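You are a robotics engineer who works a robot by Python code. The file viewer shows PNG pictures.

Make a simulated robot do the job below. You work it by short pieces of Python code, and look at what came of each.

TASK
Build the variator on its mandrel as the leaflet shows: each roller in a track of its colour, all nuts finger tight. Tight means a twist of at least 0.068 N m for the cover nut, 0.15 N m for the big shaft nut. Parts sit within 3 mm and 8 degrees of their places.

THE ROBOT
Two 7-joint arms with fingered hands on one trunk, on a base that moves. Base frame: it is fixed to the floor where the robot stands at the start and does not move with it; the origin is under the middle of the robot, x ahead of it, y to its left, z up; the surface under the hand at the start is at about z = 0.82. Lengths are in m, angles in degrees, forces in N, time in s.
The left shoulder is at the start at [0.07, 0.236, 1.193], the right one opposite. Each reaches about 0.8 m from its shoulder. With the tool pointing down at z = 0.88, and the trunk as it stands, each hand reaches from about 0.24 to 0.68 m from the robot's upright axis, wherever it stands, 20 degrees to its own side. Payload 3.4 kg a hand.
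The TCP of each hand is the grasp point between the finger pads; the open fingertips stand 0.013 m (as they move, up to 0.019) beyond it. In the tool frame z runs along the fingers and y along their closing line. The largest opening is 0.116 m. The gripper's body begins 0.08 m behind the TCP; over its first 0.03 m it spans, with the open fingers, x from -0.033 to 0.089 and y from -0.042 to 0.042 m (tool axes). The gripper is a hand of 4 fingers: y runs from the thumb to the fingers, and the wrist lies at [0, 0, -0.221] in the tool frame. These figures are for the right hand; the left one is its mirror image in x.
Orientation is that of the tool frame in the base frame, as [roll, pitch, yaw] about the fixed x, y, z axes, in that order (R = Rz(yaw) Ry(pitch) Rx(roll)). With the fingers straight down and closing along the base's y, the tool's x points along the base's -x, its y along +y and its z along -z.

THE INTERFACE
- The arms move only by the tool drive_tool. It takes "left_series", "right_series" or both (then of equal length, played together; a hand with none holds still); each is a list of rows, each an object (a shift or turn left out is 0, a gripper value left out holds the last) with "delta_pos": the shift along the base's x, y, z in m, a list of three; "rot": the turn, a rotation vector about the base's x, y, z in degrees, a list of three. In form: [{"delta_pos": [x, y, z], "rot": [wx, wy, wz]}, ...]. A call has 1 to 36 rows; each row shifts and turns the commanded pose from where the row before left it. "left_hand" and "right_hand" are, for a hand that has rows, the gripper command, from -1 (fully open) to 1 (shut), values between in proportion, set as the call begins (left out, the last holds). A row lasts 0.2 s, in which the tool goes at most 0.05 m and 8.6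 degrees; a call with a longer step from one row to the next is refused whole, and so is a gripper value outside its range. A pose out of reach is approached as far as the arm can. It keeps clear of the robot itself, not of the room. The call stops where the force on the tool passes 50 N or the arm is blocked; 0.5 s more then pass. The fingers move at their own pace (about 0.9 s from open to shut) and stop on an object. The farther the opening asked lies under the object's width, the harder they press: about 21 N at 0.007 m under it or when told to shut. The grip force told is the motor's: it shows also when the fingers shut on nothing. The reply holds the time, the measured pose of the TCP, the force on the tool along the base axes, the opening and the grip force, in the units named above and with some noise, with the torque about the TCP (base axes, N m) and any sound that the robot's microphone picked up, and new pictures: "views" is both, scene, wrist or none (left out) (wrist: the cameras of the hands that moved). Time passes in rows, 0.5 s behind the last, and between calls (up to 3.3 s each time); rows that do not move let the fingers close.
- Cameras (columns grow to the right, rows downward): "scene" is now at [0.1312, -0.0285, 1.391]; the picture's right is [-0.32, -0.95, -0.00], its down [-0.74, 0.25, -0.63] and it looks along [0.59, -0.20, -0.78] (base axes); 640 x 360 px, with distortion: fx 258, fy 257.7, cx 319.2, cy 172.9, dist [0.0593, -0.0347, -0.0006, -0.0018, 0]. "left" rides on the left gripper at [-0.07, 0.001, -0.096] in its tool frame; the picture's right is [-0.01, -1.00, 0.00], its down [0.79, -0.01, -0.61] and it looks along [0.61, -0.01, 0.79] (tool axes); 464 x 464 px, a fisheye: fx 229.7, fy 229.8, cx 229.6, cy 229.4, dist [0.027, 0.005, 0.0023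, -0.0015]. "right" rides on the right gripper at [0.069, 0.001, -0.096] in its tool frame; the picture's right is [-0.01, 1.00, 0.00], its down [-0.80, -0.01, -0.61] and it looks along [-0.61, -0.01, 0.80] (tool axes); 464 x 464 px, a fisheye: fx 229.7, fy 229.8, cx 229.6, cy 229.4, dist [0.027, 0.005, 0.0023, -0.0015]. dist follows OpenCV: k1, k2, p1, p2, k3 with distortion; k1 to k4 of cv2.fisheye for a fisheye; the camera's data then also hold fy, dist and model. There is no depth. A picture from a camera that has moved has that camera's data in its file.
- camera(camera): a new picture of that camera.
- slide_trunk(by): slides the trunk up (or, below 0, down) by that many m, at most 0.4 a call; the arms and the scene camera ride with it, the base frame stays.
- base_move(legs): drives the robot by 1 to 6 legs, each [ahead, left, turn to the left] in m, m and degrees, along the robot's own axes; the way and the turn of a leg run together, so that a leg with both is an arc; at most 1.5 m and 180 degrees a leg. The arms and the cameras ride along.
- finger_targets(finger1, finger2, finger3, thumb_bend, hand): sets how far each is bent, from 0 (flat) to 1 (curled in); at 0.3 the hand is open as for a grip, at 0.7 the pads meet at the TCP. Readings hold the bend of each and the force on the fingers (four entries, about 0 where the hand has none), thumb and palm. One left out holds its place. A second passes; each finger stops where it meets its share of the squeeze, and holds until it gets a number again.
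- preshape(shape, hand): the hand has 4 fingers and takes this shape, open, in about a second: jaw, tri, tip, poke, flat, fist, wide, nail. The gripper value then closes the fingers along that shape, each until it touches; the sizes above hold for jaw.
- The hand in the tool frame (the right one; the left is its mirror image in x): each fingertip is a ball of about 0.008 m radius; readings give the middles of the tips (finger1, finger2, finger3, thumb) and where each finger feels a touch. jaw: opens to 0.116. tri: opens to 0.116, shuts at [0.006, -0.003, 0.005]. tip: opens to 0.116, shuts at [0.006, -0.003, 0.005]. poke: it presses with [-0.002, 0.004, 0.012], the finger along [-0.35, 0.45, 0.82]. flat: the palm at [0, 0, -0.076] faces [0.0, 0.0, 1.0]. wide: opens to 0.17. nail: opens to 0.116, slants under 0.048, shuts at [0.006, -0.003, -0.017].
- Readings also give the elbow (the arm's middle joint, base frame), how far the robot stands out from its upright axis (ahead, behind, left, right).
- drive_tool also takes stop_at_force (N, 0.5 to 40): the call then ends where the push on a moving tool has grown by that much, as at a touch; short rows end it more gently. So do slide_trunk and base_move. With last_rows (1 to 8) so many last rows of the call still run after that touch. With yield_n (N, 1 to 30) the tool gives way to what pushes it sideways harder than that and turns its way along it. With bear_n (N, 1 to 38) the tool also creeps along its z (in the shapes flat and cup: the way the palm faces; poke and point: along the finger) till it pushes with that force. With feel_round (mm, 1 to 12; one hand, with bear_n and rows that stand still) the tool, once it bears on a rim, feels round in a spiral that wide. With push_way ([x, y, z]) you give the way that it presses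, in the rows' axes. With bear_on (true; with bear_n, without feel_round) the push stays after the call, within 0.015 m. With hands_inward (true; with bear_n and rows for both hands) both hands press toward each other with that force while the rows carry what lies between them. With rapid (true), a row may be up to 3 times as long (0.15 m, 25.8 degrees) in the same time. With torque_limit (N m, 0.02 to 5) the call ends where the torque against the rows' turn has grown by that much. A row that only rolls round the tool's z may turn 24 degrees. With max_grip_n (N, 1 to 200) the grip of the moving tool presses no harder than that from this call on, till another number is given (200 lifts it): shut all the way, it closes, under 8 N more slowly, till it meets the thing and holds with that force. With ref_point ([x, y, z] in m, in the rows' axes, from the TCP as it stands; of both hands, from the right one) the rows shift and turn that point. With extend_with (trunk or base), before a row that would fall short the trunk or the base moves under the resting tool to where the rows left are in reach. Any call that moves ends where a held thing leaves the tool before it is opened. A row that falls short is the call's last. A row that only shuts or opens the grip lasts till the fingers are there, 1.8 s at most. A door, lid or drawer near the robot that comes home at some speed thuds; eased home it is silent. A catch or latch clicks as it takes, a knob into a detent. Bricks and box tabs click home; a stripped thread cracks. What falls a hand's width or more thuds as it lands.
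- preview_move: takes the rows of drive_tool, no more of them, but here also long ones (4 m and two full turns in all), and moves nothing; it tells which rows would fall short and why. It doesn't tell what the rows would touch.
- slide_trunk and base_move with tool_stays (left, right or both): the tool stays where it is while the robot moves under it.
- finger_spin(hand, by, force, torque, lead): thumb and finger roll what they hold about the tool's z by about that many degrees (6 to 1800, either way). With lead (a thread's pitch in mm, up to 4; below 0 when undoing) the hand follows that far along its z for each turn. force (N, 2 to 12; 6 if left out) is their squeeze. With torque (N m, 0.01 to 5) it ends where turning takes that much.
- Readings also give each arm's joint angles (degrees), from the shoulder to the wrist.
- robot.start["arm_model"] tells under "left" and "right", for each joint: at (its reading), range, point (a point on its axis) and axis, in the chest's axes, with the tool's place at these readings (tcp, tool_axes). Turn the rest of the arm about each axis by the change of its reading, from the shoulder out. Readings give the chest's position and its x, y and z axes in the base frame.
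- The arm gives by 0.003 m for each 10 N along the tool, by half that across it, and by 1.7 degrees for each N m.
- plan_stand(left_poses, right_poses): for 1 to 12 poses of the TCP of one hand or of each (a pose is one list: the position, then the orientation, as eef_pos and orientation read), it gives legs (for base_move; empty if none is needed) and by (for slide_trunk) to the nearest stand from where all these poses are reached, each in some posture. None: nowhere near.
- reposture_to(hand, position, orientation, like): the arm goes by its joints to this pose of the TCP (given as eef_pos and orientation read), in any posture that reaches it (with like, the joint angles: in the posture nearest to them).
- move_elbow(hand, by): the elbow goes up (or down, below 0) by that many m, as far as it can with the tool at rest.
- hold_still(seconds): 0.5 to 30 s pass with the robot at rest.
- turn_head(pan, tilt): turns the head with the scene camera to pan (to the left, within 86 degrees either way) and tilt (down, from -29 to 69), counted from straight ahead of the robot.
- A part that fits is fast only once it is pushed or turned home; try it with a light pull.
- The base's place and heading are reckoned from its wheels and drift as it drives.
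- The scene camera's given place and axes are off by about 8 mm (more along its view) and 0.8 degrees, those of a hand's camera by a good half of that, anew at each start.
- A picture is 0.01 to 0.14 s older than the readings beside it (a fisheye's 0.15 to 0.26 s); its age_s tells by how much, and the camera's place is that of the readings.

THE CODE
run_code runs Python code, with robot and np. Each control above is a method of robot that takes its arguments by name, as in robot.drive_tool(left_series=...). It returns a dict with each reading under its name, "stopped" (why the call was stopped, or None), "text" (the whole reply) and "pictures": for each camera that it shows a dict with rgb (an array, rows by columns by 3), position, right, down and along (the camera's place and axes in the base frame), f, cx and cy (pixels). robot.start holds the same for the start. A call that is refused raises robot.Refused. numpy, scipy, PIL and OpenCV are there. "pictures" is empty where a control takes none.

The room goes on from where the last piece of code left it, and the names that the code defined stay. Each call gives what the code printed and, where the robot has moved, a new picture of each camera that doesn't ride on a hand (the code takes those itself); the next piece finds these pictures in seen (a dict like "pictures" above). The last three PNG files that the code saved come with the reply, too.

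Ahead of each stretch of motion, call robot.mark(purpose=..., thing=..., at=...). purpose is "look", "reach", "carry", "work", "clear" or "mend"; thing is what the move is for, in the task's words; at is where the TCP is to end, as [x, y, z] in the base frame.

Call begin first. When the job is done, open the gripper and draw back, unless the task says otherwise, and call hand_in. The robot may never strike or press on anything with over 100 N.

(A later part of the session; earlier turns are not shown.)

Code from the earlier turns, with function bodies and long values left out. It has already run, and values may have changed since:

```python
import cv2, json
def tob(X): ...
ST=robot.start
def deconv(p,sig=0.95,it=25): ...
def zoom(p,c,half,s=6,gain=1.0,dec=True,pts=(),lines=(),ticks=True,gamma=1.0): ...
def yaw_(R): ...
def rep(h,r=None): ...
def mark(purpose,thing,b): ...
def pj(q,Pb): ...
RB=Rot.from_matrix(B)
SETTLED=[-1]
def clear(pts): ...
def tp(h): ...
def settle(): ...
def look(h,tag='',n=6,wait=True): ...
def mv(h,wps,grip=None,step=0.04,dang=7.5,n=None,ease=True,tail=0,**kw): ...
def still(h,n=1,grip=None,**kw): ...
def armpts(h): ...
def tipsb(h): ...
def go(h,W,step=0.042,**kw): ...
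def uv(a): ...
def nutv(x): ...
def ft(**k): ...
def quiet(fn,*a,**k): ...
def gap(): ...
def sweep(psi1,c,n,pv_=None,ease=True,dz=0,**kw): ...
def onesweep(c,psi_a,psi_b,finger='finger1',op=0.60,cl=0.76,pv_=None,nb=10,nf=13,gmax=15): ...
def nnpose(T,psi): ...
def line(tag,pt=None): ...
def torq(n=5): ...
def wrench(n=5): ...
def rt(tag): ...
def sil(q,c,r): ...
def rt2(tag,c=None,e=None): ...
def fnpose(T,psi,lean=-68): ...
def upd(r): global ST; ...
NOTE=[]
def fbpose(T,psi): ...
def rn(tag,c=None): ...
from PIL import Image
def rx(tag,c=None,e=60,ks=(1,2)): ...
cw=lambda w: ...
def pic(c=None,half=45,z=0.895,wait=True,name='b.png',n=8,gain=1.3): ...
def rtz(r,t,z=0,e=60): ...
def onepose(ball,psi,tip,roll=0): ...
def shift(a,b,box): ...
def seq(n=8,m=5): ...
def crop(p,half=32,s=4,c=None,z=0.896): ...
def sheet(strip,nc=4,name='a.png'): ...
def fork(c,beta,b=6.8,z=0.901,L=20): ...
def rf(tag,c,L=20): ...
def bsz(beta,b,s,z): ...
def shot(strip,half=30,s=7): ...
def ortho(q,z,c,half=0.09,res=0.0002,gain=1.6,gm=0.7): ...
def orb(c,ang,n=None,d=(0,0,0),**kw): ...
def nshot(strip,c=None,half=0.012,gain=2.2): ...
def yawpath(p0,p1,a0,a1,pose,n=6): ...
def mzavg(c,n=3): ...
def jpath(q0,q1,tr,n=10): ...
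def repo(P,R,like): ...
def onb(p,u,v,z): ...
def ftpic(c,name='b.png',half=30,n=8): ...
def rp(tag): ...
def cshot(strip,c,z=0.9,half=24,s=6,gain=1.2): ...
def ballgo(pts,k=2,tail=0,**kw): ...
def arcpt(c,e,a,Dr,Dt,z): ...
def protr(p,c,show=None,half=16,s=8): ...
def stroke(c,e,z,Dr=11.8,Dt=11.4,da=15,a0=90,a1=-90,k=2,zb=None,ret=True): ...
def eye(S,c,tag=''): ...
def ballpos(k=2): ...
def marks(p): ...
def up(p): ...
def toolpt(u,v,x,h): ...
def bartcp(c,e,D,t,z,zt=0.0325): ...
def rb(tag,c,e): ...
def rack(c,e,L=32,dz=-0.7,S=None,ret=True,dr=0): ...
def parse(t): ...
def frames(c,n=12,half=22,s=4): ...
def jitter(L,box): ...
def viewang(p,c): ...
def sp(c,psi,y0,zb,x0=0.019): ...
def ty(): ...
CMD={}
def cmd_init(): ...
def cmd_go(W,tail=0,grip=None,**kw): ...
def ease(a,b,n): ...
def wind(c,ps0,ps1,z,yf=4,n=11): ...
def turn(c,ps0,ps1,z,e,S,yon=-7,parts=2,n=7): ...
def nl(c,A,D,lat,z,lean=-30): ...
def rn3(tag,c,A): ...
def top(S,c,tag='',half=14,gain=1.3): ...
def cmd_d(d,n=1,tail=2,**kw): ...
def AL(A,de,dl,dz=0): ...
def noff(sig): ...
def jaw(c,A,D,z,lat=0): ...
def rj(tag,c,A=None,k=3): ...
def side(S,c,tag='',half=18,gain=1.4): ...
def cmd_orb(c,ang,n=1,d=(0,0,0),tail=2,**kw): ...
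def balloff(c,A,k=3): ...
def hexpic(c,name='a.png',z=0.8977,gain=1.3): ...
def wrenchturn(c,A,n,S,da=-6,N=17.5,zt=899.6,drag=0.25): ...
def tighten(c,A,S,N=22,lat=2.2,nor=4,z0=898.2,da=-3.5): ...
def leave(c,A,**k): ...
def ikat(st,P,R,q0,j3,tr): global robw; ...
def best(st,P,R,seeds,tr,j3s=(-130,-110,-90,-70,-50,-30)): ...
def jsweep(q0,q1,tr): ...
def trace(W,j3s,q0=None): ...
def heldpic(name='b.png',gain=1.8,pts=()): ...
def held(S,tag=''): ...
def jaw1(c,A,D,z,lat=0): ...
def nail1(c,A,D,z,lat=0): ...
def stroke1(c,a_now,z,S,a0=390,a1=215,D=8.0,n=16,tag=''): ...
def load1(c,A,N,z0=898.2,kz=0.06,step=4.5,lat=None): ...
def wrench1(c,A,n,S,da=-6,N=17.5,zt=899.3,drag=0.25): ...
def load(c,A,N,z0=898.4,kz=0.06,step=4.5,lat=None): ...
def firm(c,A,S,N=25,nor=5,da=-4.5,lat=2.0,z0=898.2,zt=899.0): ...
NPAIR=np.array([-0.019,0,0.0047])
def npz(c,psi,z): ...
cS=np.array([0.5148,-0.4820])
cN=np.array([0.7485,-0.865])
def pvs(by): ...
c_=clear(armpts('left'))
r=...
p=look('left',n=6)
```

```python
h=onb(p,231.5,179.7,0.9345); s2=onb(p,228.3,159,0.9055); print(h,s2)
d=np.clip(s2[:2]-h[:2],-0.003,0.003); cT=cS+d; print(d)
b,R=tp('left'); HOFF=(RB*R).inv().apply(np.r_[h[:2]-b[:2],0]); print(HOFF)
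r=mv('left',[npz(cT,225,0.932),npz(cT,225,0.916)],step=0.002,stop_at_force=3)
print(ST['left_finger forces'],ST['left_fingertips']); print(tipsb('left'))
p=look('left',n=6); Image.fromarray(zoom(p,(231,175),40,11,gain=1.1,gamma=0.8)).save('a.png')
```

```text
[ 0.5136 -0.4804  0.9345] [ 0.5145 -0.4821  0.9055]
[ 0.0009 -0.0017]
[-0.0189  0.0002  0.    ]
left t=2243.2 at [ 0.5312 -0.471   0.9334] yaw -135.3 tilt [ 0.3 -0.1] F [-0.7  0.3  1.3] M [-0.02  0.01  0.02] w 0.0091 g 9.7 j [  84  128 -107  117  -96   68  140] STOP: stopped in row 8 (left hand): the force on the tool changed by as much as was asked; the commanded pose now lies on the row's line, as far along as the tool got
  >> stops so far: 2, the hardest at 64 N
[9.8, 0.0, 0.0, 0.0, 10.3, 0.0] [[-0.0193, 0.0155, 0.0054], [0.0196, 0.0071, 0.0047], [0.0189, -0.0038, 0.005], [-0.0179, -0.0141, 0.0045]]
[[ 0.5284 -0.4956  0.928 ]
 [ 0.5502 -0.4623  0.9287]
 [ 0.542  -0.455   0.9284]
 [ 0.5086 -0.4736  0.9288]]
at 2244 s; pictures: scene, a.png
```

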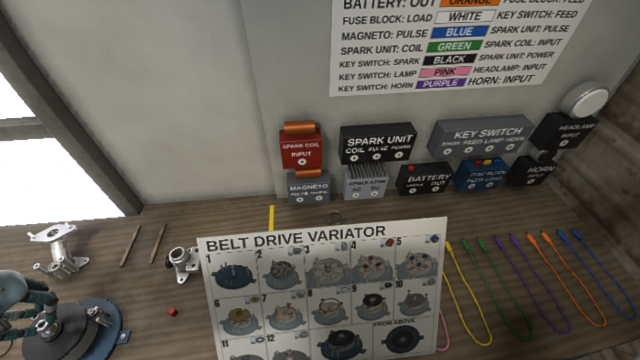

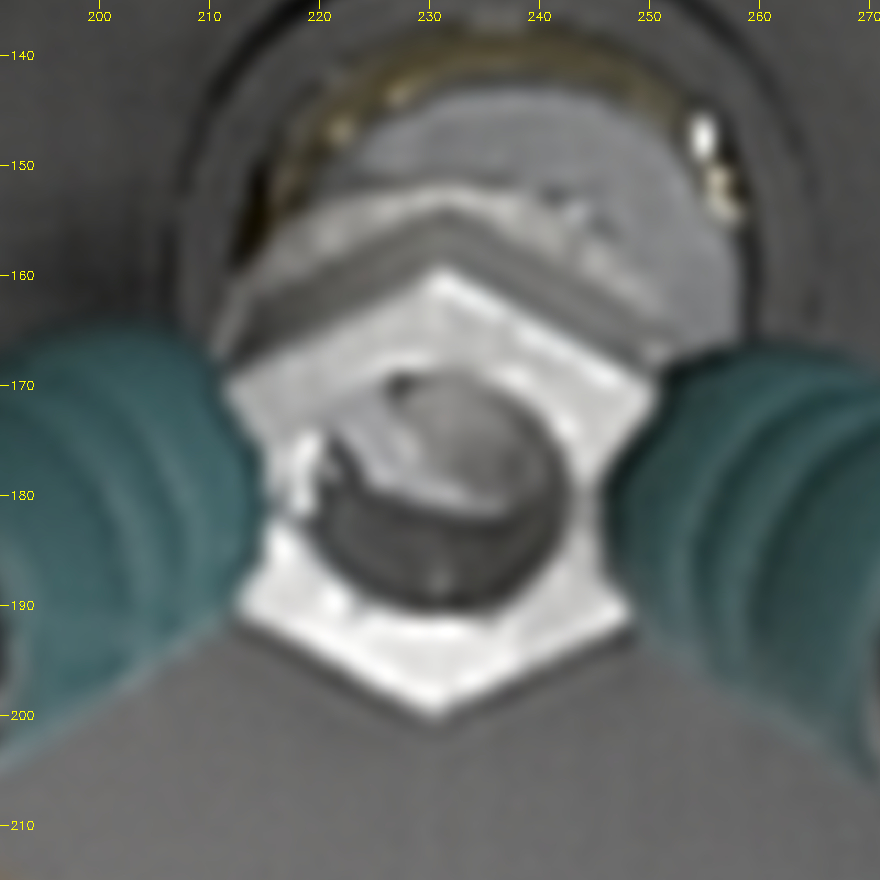

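```python
h=onb(p,230.5,180.3,0.9290); s2=onb(p,236.5,163.3,0.9055); d=s2-h; d[2]=0; print(d)
cmd_init(); cmd_d([0,0,0.0018],1,tail=0); cmd_d(d,2,tail=2); rep('left')
p=look('left',n=6); Image.fromarray(zoom(p,(231,175),40,11,gain=1.1,gamma=0.8)).save('a.png')
```

```text
[-0.0026  0.0023  0.    ]
left t=2245.2 at [ 0.5285 -0.4684  0.9358] yaw -135.3 tilt [ 0.3 -0.1] F [-0.5  0.3  0.4] M [0.03 0.03 0.01] w 0.0090 g 10.2 j [  83  129 -106  117  -96   68  139]
at 2246 s; pictures: scene, a.png
```

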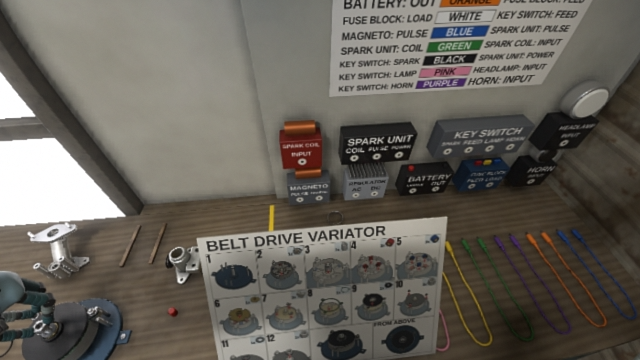

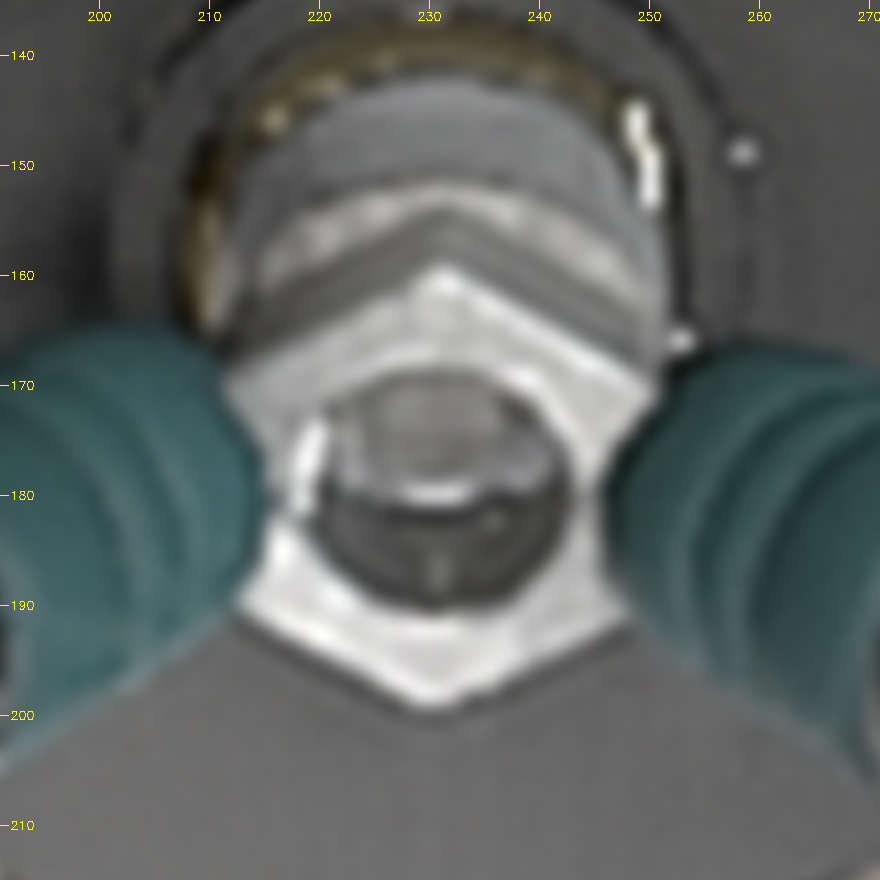

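```python
def rb(tag):
    F=tob(ST['left_mean force'] if 'left_mean force' in ST else ST['left_contact_force']); M=tob(ST['left_moment']); b,R=tp('left'); tb=tipsb('left'); c=0.5*(tb[0]+tb[3]); ff=ST['left_finger forces']
    Mz=M[2]-np.cross(np.r_[c[:2]-b[:2],0],F)[2]
    print(tag,'t%.1f yaw %.0f'%(ST['t'],yaw_(R)),'mid',np.round(c,4),'F',np.round(F,1),'Mz %.3f'%Mz,'ff',ff[0],ff[4],'gap %.1f'%(np.linalg.norm(tb[0]-tb[3])*1e3),'j7 %.0f'%ST['left_joint angles'][6],ST['stopped'] or ''); return np.r_[F,Mz]
for k in range(7):
    cmd_d([0,0,-0.002],1,tail=2); F=rb('down')
    if F[2]>2.5: break
p=look('left',n=6); Image.fromarray(zoom(p,(231,175),40,11,gain=1.1,gamma=0.8)).save('a.png')
```

```text
down t2246.4 yaw -135 mid [ 0.5138 -0.4813  0.928 ] F [ 0.2 -0.  -0.3] Mz 0.008 ff 9.8 9.7 gap 29.6 j7 139 
down t2247.2 yaw -135 mid [ 0.515  -0.4817  0.9263] F [ 0.  -0.4 -0.4] Mz -0.005 ff 9.6 9.6 gap 29.6 j7 139 
down t2247.8 yaw -135 mid [ 0.5159 -0.4821  0.9243] F [-0.1 -0.3 -0.4] Mz -0.003 ff 9.7 9.6 gap 29.6 j7 139 
down t2248.8 yaw -135 mid [ 0.5154 -0.4819  0.9238] F [-0.2 -0.  -1.2] Mz -0.008 ff 8.8 9.3 gap 30.3 j7 139 
down t2249.4 yaw -135 mid [ 0.5154 -0.4818  0.9233] F [-1.5 -0.1  1.4] Mz -0.001 ff 9.1 9.8 gap 30.3 j7 139 
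down t2250.2 yaw -135 mid [ 0.515  -0.4823  0.9223] F [-0.9  0.9  5.5] Mz -0.017 ff 10.1 11.3 gap 29.7 j7 139
at 2251 s; pictures: scene, a.png
```

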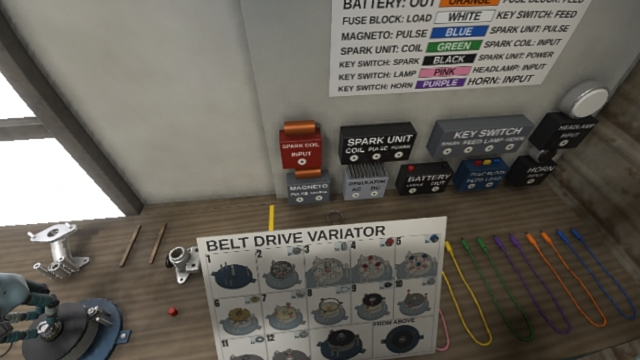

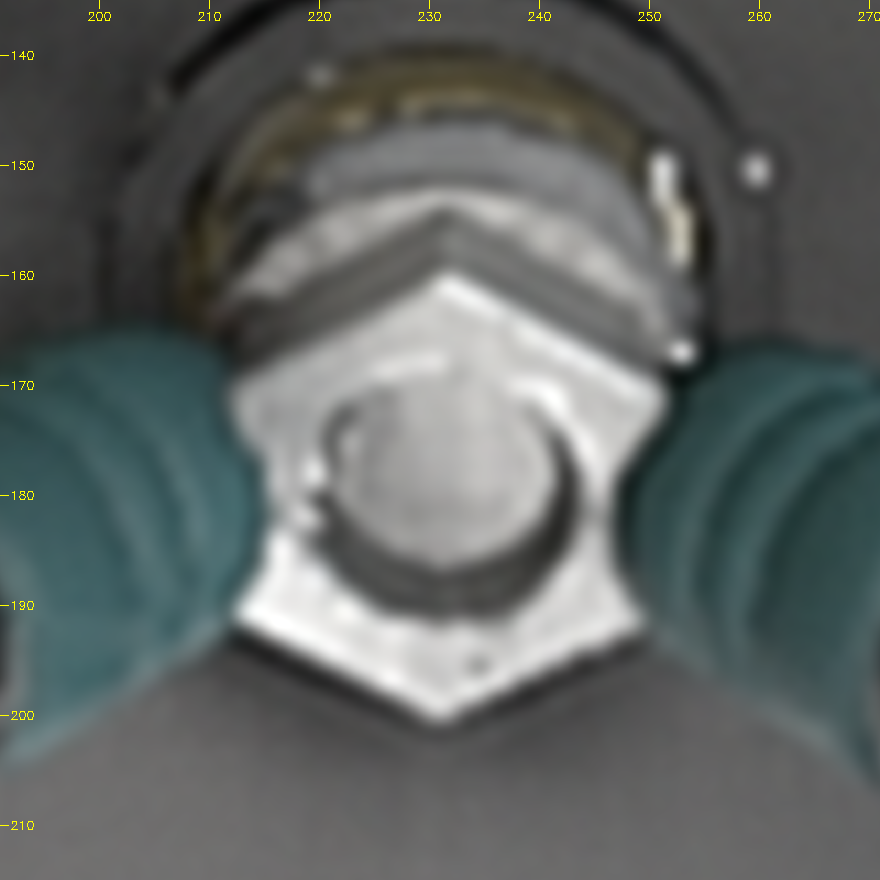

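```python
mark('work','big shaft nut',npz(cS,90,0.9145)[0])
c0=CMD['P']+(RB*CMD['R']).apply(NPAIR); print(c0, yaw_(CMD['R'])); cT=c0[:2].copy(); zc=c0[2]+0.0005
for a0,a1 in ((225,125),(125,25),(25,-75)):
    ps=ease(a0,a1,7); cmd_go([npz(cT,a,zc-0.00125*(a0-a)/360) for a in ps],tail=2,rapid=True); zc-=0.00125*100/360; F=rb('turn')
    if ST['stopped'] or abs(F[3])>0.15 or np.linalg.norm(F[:3])>12: break
p=look('left',n=6); Image.fromarray(zoom(p,(231,175),40,11,gain=1.1,gamma=0.8)).save('a.png')
```

```text
[ 0.5152 -0.4821  0.9184] -135.277517387596
turn t2252.9 yaw 125 mid [ 0.5154 -0.4829  0.9212] F [0.6 0.1 3.9] Mz 0.021 ff 9.9 11.1 gap 29.7 j7 46 
turn t2255.0 yaw 25 mid [ 0.5137 -0.4818  0.9214] F [0.3 0.2 4.9] Mz -0.001 ff 10.4 10.5 gap 28.6 j7 -56 
turn t2257.1 yaw -75 mid [ 0.5143 -0.481   0.9192] F [-0.3  0.6  3.7] Mz 0.052 ff 10.4 10.2 gap 28.4 j7 -162
at 2258 s; pictures: scene, a.png
```

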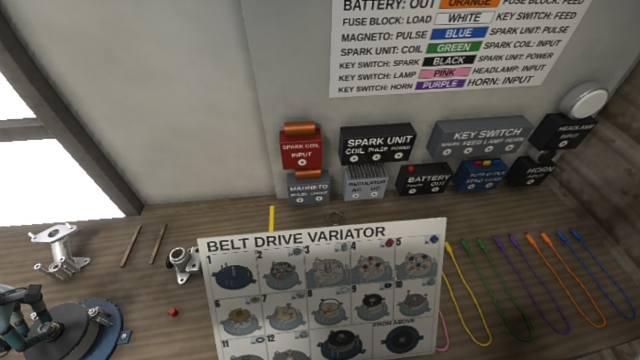

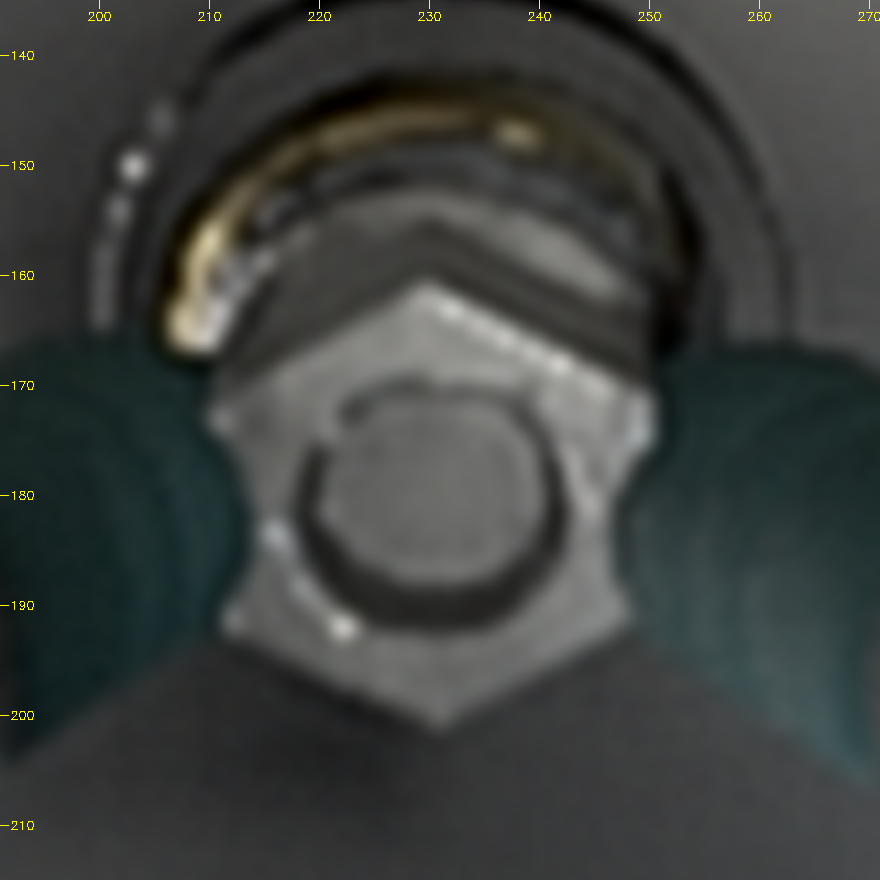

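```python
cT=np.array([0.5148,-0.4819])
def bigstroke(z,S,a_now=-75,g=9,lim=0.13,dz=0.00104,a1=-75):
    Pc=(CMD['P'].copy(),CMD['R'])
    n=max(3,int(np.ceil(abs(225-a_now)/23))+1)
    cmd_go([Pc,Pc]+[npz(cT,a,z) for a in ease(a_now,225,n)],grip=cw(0.033),rapid=True,max_grip_n=g)
    quiet(still,'left',1,grip=1); rb('shut')
    cmd_go([npz(cT,a,z-dz*(225-a)/300) for a in ease(225,a1,17)],rapid=True,tail=2,torque_limit=lim); F=rb('turn')
    SETTLED[0]=ST['t']; p=look('left',n=6); S.append(zoom(p,(231,175),36,5.5,gain=1.3,gamma=0.8).copy()); return F
S=[]; zc=0.9200
for k in range(3):
    F=bigstroke(zc,S); zc-=0.00104
    if ST['stopped'] or abs(F[3])>0.12 or np.linalg.norm(F[:3])>12: break
sheet(S,3,'a.png'); print(zc)
```

```text
shut t2264.9 yaw -135 mid [ 0.5145 -0.4805  0.9206] F [-0.1  0.   0.1] Mz 0.002 ff 7.4 7.4 gap 30.2 j7 140 
turn t2268.9 yaw -75 mid [ 0.5132 -0.4805  0.9189] F [2.7 2.1 2.3] Mz 0.036 ff 11.6 8.2 gap 29.1 j7 -162 
shut t2275.4 yaw -135 mid [ 0.5147 -0.4821  0.9179] F [ 0.1 -0.  -0.1] Mz -0.032 ff 0.2 0.0 gap 34.7 j7 140 
turn t2279.6 yaw -75 mid [ 0.5151 -0.4823  0.9177] F [ 1.6 -0.7  0.8] Mz 0.024 ff 8.0 7.2 gap 29.4 j7 -161 
shut t2285.8 yaw -135 mid [ 0.5144 -0.4817  0.9161] F [0.2 0.  0.1] Mz -0.032 ff 0.7 0.5 gap 32.7 j7 140 
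turn t2290.3 yaw -75 mid [ 0.5145 -0.4813  0.9159] F [-1.  -0.6 -0.2] Mz 0.011 ff 7.4 8.7 gap 29.9 j7 -161 
0.9168799999999999
at 2290 s; pictures: scene, a.png
```

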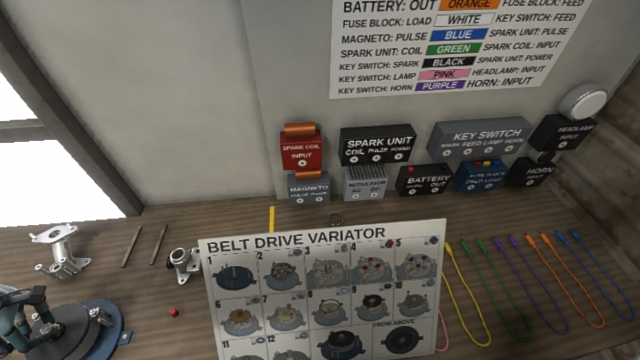

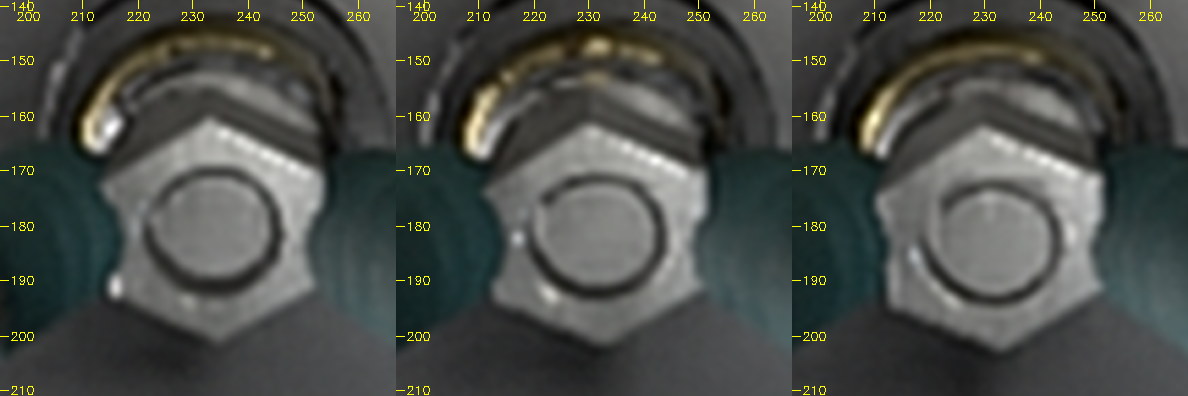

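```python
def bigstroke(z,S,a_now=-75,g=9,lim=0.13,dz=0.00085,a1=-75):
    Pc=(CMD['P'].copy(),CMD['R'])
    n=max(3,int(np.ceil(abs(225-a_now)/23))+1)
    cmd_go([Pc,Pc]+[npz(cT,a,z) for a in ease(a_now,225,n)],grip=cw(0.031),rapid=True,max_grip_n=g)
    quiet(still,'left',4,grip=1); rb('shut')
    cmd_go([npz(cT,a,z-dz*(225-a)/300) for a in ease(225,a1,17)],rapid=True,tail=2,torque_limit=lim); F=rb('turn')
    SETTLED[0]=ST['t']; p=look('left',n=6); S.append(zoom(p,(231,175),36,5.5,gain=1.3,gamma=0.8).copy()); return F
S=[]; zc=0.9172
for k in range(4):
    F=bigstroke(zc,S); zc-=0.00085
    if ST['stopped'] or abs(F[3])>0.1 or np.linalg.norm(F[:3])>12: break
sheet(S,2,'a.png'); print(zc)
```

```text
shut t2297.7 yaw -135 mid [ 0.5146 -0.4813  0.9153] F [ 0.1 -0.3  0.1] Mz 0.043 ff 9.4 7.0 gap 30.8 j7 140 
turn t2301.7 yaw -75 mid [ 0.5144 -0.4815  0.9148] F [ 1.7  2.  -0.1] Mz 0.040 ff 9.9 7.8 gap 30.8 j7 -161 
shut t2308.6 yaw -135 mid [ 0.5131 -0.483   0.9144] F [ 0.2 -0.1 -0. ] Mz -0.043 ff 8.1 7.6 gap 30.2 j7 140 
turn t2312.7 yaw -75 mid [ 0.515  -0.4822  0.914 ] F [ 1.1 -0.5 -0.2] Mz 0.040 ff 8.8 8.1 gap 30.2 j7 -161 
shut t2319.5 yaw -135 mid [ 0.5154 -0.4817  0.9125] F [0.1 0.  0.2] Mz 0.069 ff 8.0 7.3 gap 30.0 j7 140 
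turn t2323.8 yaw -75 mid [ 0.5141 -0.4772  0.9138] F [-1.4 10.7  5.3] Mz 0.004 ff 11.1 8.1 gap 24.1 j7 -162 
0.91465
at 2324 s; pictures: scene, a.png
```

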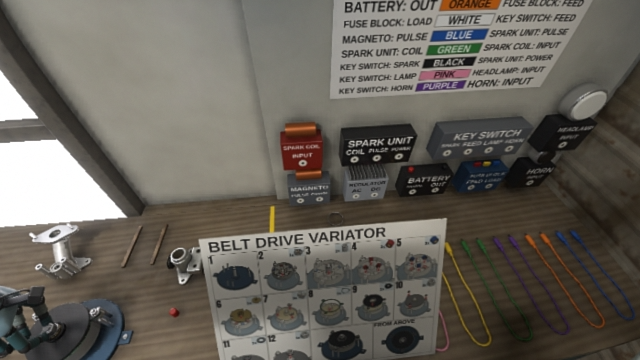

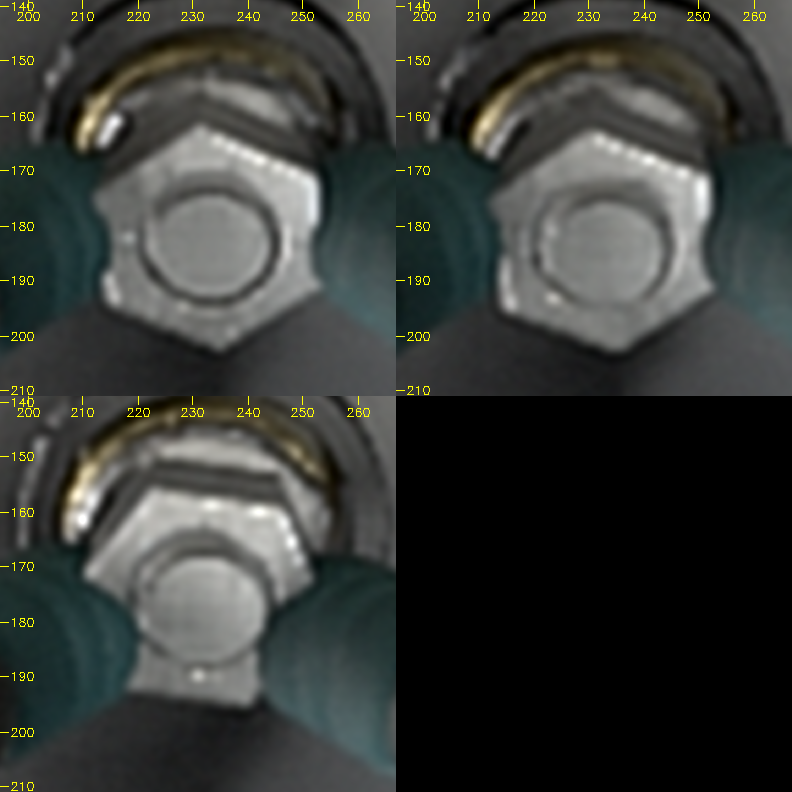

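```python
quiet(still,'left',5,grip=cw(0.036)); rb('open'); print(NOTE[-2:])
p=look('left',n=8); Image.fromarray(zoom(deconv(p,0.85,5),(231,175),40,11,gain=1.3,gamma=0.8,pts=[pj(p,np.r_[cT,z])[0] for z in (0.9207,0.9055)])).save('a.png')
Image.fromarray(ortho(p,0.917,cT,0.02,0.02/300,1.3,0.75)).save('b.png'); print(CMD['P']+(RB*CMD['R']).apply(NPAIR), tipsb('left'))
```

```text
open t2327.7 yaw -75 mid [ 0.5132 -0.4777  0.9117] F [-0.   0.4 -0.2] Mz -0.021 ff 0.0 0.0 gap 53.0 j7 -162 
[(2211.7, "stopped in row 4 (left hand): the force on the tool changed by as much as was asked; the commanded pose now lies on the row's line, as far along as the tool got"), (2243.2, "stopped in row 8 (left hand): the force on the tool changed by as much as was asked; the commanded pose now lies on the row's line, as far along as the tool got")]
[ 0.5148 -0.4819  0.9146] [[ 0.5389 -0.4714  0.9119]
 [ 0.529  -0.4352  0.9109]
 [ 0.4793 -0.4485  0.9102]
 [ 0.4875 -0.484   0.9116]]
at 2328 s; pictures: scene, a.png, b.png
```

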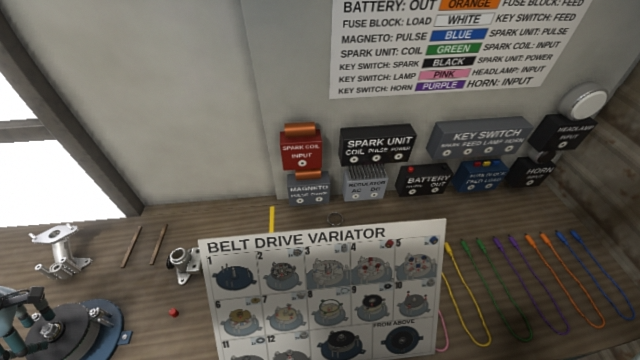

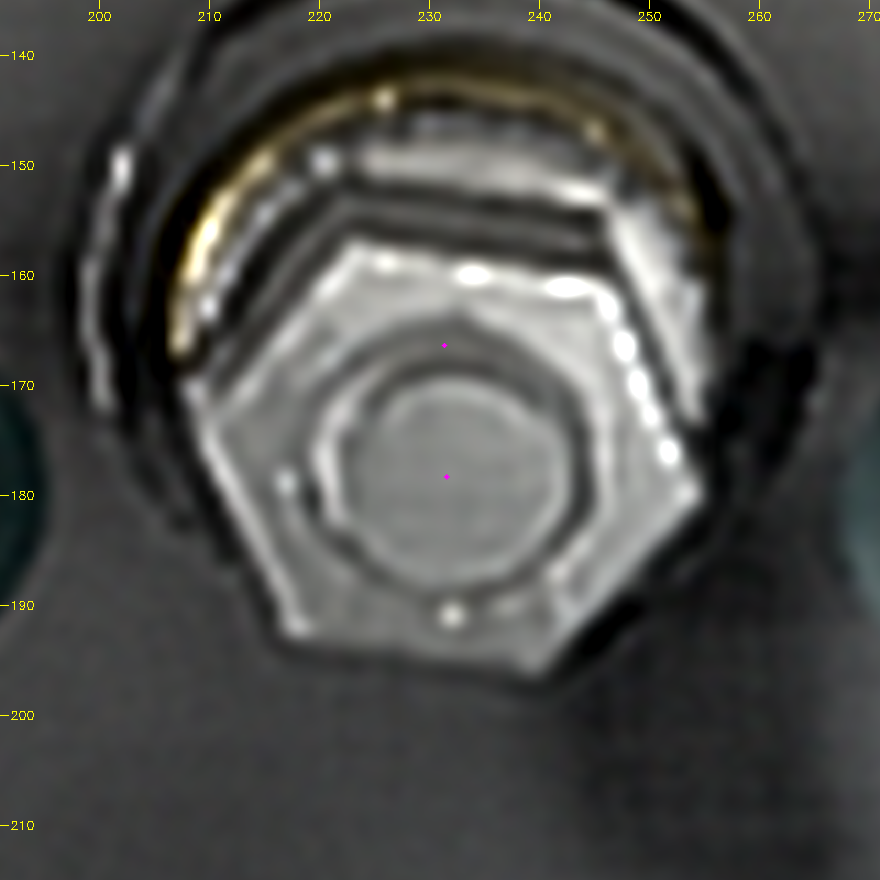

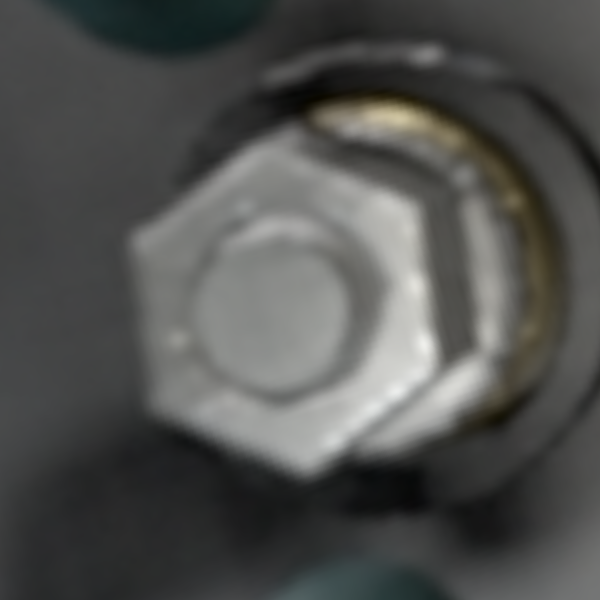

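```python
settle(); cmd_init(); zc=0.9152
cmd_go([npz(cT,a,zc) for a in ease(-75,187,13)],rapid=True,tail=2,grip=cw(0.031),max_grip_n=9); rb('over')
settle(); b,R=tp('left'); m_=b+(RB*R).apply(NPAIR); print(m_); cmd_init(); cmd_go([npz(cT,187,zc)],tail=1)
quiet(still,'left',5,grip=1); rb('shut')
S=[]
def shot(S,tag=''):
    SETTLED[0]=ST['t']; p=look('left',n=6); im=zoom(p,(231,175),36,5.5,gain=1.3,gamma=0.8).copy(); cv2.putText(im,tag,(150,385),0,0.6,(255,255,0),1); S.append(im); return p
shot(S,'187'); ps_=187
for k in range(5):
    cmd_go([npz(cT,a,zc) for a in ease(ps_,ps_-30,4)],rapid=True,tail=2); ps_-=30; F=rb('turn'); shot(S,str(ps_))
    tb=tipsb('left')
    if ST['stopped'] or abs(F[3])>0.11 or np.linalg.norm(F[:3])>7 or np.linalg.norm(tb[0]-tb[3])<0.0275: break
sheet(S,3,'a.png')
```

```text
over t2331.4 yaw -173 mid [ 0.5179 -0.4864  0.9151] F [-0.2  0.   0.2] Mz -0.009 ff 0.1 0.1 gap 47.5 j7 105 
[ 0.5172 -0.486   0.9154]
shut t2334.8 yaw -173 mid [ 0.5146 -0.4822  0.9143] F [-0.1 -0.   0.4] Mz 0.010 ff 2.3 2.4 gap 31.2 j7 105 
turn t2336.2 yaw 157 mid [ 0.5121 -0.4805  0.9138] F [-4.8  0.6 -0.1] Mz 0.045 ff 7.7 8.4 gap 30.2 j7 77 
turn t2338.0 yaw 127 mid [ 0.5148 -0.4813  0.9148] F [-2.7  2.3  0.3] Mz 0.043 ff 8.6 7.3 gap 29.5 j7 48 
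turn t2339.9 yaw 97 mid [ 0.5125 -0.4802  0.9146] F [-0.8  4.6 -0.1] Mz 0.077 ff 7.4 9.6 gap 31.2 j7 19 
turn t2341.8 yaw 67 mid [ 0.5147 -0.4828  0.9142] F [-0.4  3.6  0.1] Mz 0.034 ff 8.8 7.2 gap 30.3 j7 -11 
turn t2343.7 yaw 37 mid [ 0.5122 -0.4844  0.9147] F [-5.2 -3.7  0.2] Mz 0.090 ff 9.5 6.8 gap 29.4 j7 -44
at 2344 s; pictures: scene, a.png
```

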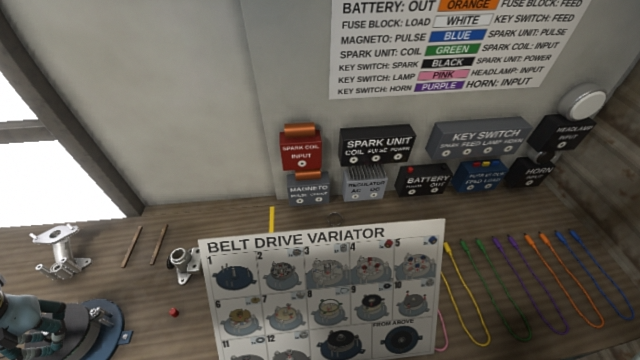

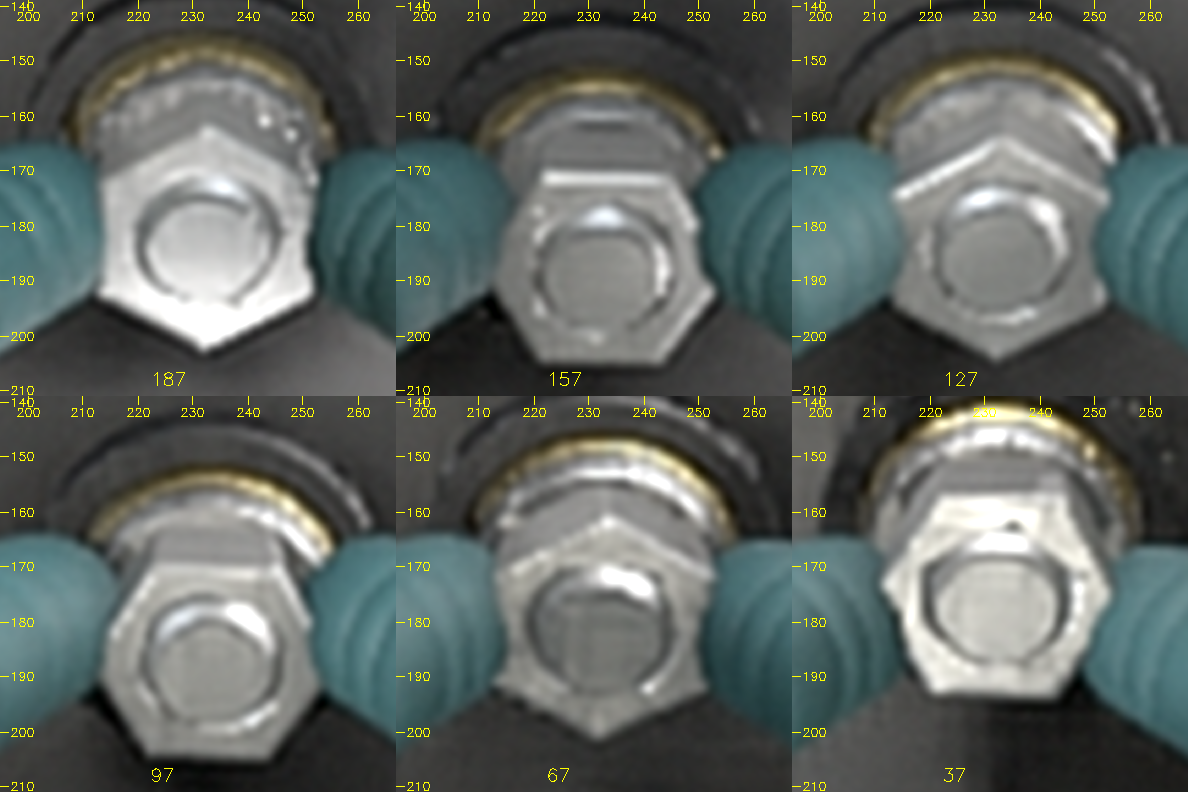

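```python
A=97
mark('reach','big shaft nut',jaw(cT,A,10,0.9135)[0])
quiet(still,'left',4,grip=cw(0.036),max_grip_n=200)
b,R=tp('left'); P,Rj=jaw(cT,A,24,0.9135)
r=go('left',[(b+[0,0,0.03],R),(np.r_[P[:2],0.945],Rj)],step=0.025)
quiet(ft,finger1=0.62,finger2=0.65,finger3=0.65,thumb_bend=0.105)
r=go('left',[(P,Rj)],step=0.008)
settle(); cmd_init(); print(balloff(cT,A),ST['left_fingertips'],ST['left_bend'])
def bigpic(S,tag=''):
    SETTLED[0]=ST['t']; p=look('left',n=6); im=ortho(deconv(p,0.85,5),0.918,cT,0.02,0.02/200,1.2,0.75).copy(); cv2.putText(im,'%.0f %s'%(ST['t'],tag),(2,14),0,0.5,(255,255,0),1); S.append(im); return p
S=[]; p=bigpic(S,'free'); sheet(S,1,'a.png'); Image.fromarray(p['rgb']).save('c.png')
```

```text
preview left : every row is in reach
left t=2348.9 at [ 0.4816 -0.3675  0.945 ] yaw 7.0 tilt [-0.  0.] F [0.1 0.7 0.1] M [0.01 0.02 0.  ] w 0.0366 g 0.0 j [  75  133 -103  100  -83   64 -102]
  >> stops so far: 2, the hardest at 64 N
preview left : every row is in reach
left t=2351.9 at [ 0.4816 -0.3675  0.9095] yaw 7.0 tilt [-0.  0.] F [ 0.2 -0.5 -0.3] M [-0.01 -0.01 -0.04] w 0.0900 g 0.1 j [  78  130 -110   97  -85   60 -102]
  >> stops so far: 2, the hardest at 64 N
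[ 36.0559   2.484  914.8868] [[-0.0189, 0.0202, 0.0041], [0.0196, 0.0152, 0.005], [0.0189, -0.0147, 0.0046], [-0.019, -0.0849, -0.005]] [0.62, 0.65, 0.65, 0.0]
at 2352 s; pictures: scene, a.png, c.png
```

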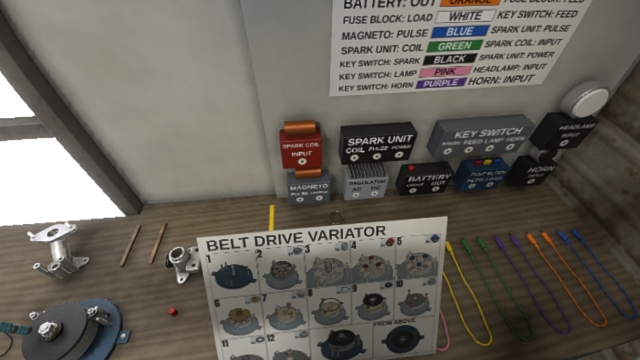

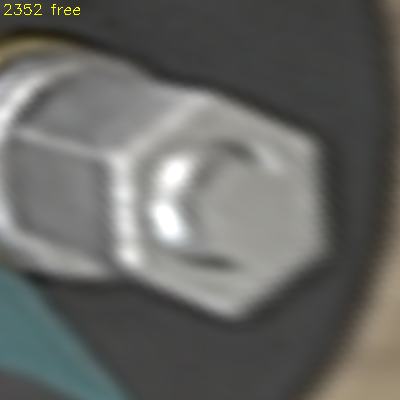

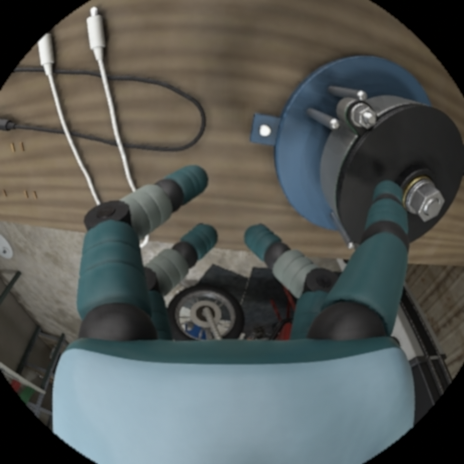

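```python
mark('work','big shaft nut',jaw(cT,65,-8,0.9135)[0])
o=balloff(cT,A); cmd_d(AL(A,21-o[0],3-o[1],916.8-o[2]),3,tail=1); rj('near',cT)
F,ok=load(cT,A,24,z0=916.3,lat=3.0,kz=0.035,step=6); bigpic(S,'%.0fN'%F[0]); print(ok)
def bigorb(A,n,S,N=24,da=-5,zt=917.2,latmax=6.0):
    F=np.array([N,0,0,0.])
    for k in range(n):
        o=balloff(cT,A); A+=da
        cmd_orb(cT,da,2,d=AL(A,np.clip(0.6*(F[0]-N),-1.2,2),1.0 if o[1]<latmax-1.5 else 0,np.clip(0.5*(zt-o[2]),-0.8,0.8))); F=rj('orb',cT); bigpic(S,'%.0f %.0fN'%(A,F[0]))
        if abs(ST['left_finger forces'][4]-np.linalg.norm(F[:3]))>7 or F[0]<12 or F[0]>31 or abs(F[3])>0.4 or ST['stopped']: break
    return A
if ok:
    for k in range(2):
        o=balloff(cT,A); cmd_d(AL(A,np.clip(0.7*(F[0]-24),-1.5,2),2.0,np.clip(0.5*(917.2-o[2]),-0.8,0.8)),1); F=rj('drag',cT)
    A=bigorb(A,4,S)
sheet(S,3,'a.png')
```

```text
near t2353.5 A97 F(0.7 0.2 0.7) Mz 0.006 ff 0.0 tip [-84.9  -5. ] ball (19.7 2.4 0.9164)  
in t2354.5 A97 F(2.7 0.3 0.7) Mz -0.023 ff 3.0 tip [-81.4  -3. ] ball (17.4 1.9 0.9164) touch (9.1 -2.4 0.9134)[ 4.3 -8.3  3. ] 
in t2355.3 A97 F(7.9 -0.0 2.6) Mz -0.015 ff 7.9 tip [-77.6  -1.7] ball (18.0 3.3 0.9160) touch (9.8 -2.4 0.9119)[ 5.8 -8.2  4.1] 
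in t2356.2 A98 F(10.4 0.6 2.7) Mz 0.019 ff 11.2 tip [-73.7  -0.5] ball (17.7 3.4 0.9168) touch (10.0 -2.2 0.9110)[ 5.6 -7.6  5.8] 
in t2357.1 A98 F(15.6 1.4 4.6) Mz -0.029 ff 15.6 tip [-69.1   2.7] ball (17.1 1.9 0.9171) touch (9.0 -1.7 0.9126)[ 3.7 -8.   4.5] 
in t2358.1 A98 F(20.1 -0.2 6.7) Mz 0.084 ff 21.0 tip [-64.9   3.3] ball (16.6 2.8 0.9187) touch (8.9 1.7 0.9162)[ 1.2 -7.7  2.5] 
in t2359.0 A98 F(23.5 -1.1 8.2) Mz 0.098 ff 23.7 tip [-63.    5.9] ball (16.5 2.8 0.9152) touch (8.0 1.7 0.9161)[ 1.1 -8.6 -0.8] 
True
drag t2359.7 A98 F(23.0 -3.4 6.6) Mz 0.159 ff 23.4 tip [-62.5   4.8] ball (16.7 2.5 0.9165) touch (9.2 1.5 0.9166)[ 1.  -7.5 -0.1] 
drag t2360.4 A98 F(22.9 -5.1 5.0) Mz 0.163 ff 22.6 tip [-61.9   4.8] ball (16.1 4.1 0.9163) touch (8.8 3.3 0.9163)[ 0.8 -7.3  0. ] 
orb t2361.3 A93 F(23.5 -6.8 4.2) Mz 0.183 ff 23.7 tip [-61.3   5.9] ball (16.7 4.7 0.9156) touch (10.3 3.9 0.9149)[ 0.8 -6.4  0.7] 
orb t2362.4 A88 F(23.5 -8.4 4.0) Mz 0.168 ff 23.8 tip [-61.3   5.9] ball (17.4 3.5 0.9159) touch (10.5 2.7 0.9168)[ 0.8 -6.9 -0.8] 
orb t2363.3 A82 F(22.9 -11.1 2.1) Mz 0.205 ff 24.0 tip [-60.    5.9] ball (17.4 2.2 0.9164) touch (9.8 2.4 0.9166)[-0.2 -7.6 -0.2] 
orb t2364.2 A77 F(23.0 -7.0 1.6) Mz 0.227 ff 23.1 tip [-59.3   5.4] ball (18.1 6.6 0.9155) touch (10.7 1.3 0.9152)[ 5.3 -7.4  0.2]
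at 2364 s; pictures: scene, a.png
```

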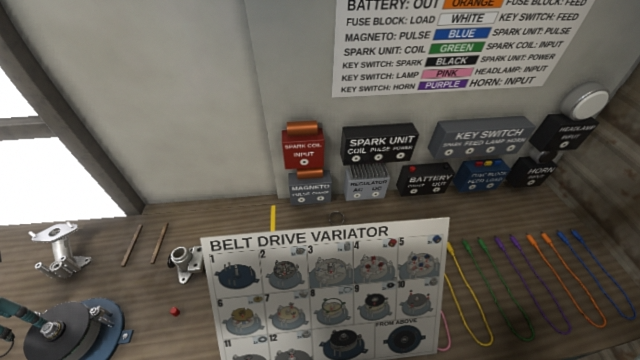

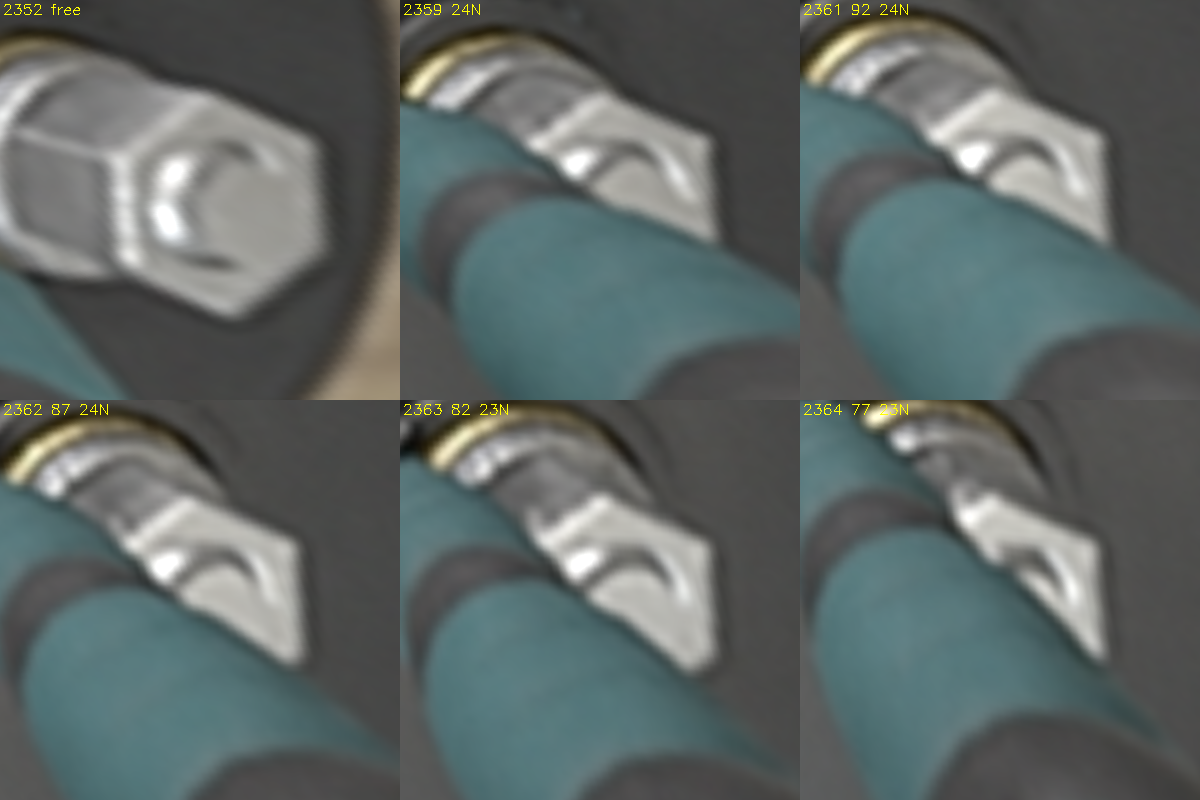

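```python
mark('clear','big shaft nut',CMD['P']+AL(A,55,0,0))
cmd_d(AL(A,28,-7,-7),4,tail=0); cmd_d(AL(A,30,-6,2),2,tail=0); quiet(ft,thumb_bend=0.10); rj('off',cT)
p=look('left',n=10); q=deconv(p,0.85,8); c_=pj(p,np.r_[cT,0.911])[0]
def ring(r,z,n=24): return [pj(p,np.r_[cT+r*np.array([np.cos(a),np.sin(a)]),z])[0] for a in np.linspace(0,2*np.pi,n,endpoint=False)]
Image.fromarray(zoom(q,c_,34,13,gain=1.2,gamma=0.75)).save('a.png')
Image.fromarray(ortho(q,0.918,cT+0.008*uv(A-20)[:2],0.026,0.026/400,1.2,0.75)).save('b.png')
print(tob(p['position']), A)
```

```text
off t2367.3 A77 F(-0.1 -0.2 -0.1) Mz 0.050 ff 0.1 tip [-85.1  -3.9] ball (41.3 -1.0 0.9215)  
[ 0.5897 -0.368   1.0193] 77
at 2368 s; pictures: scene, a.png, b.png
```

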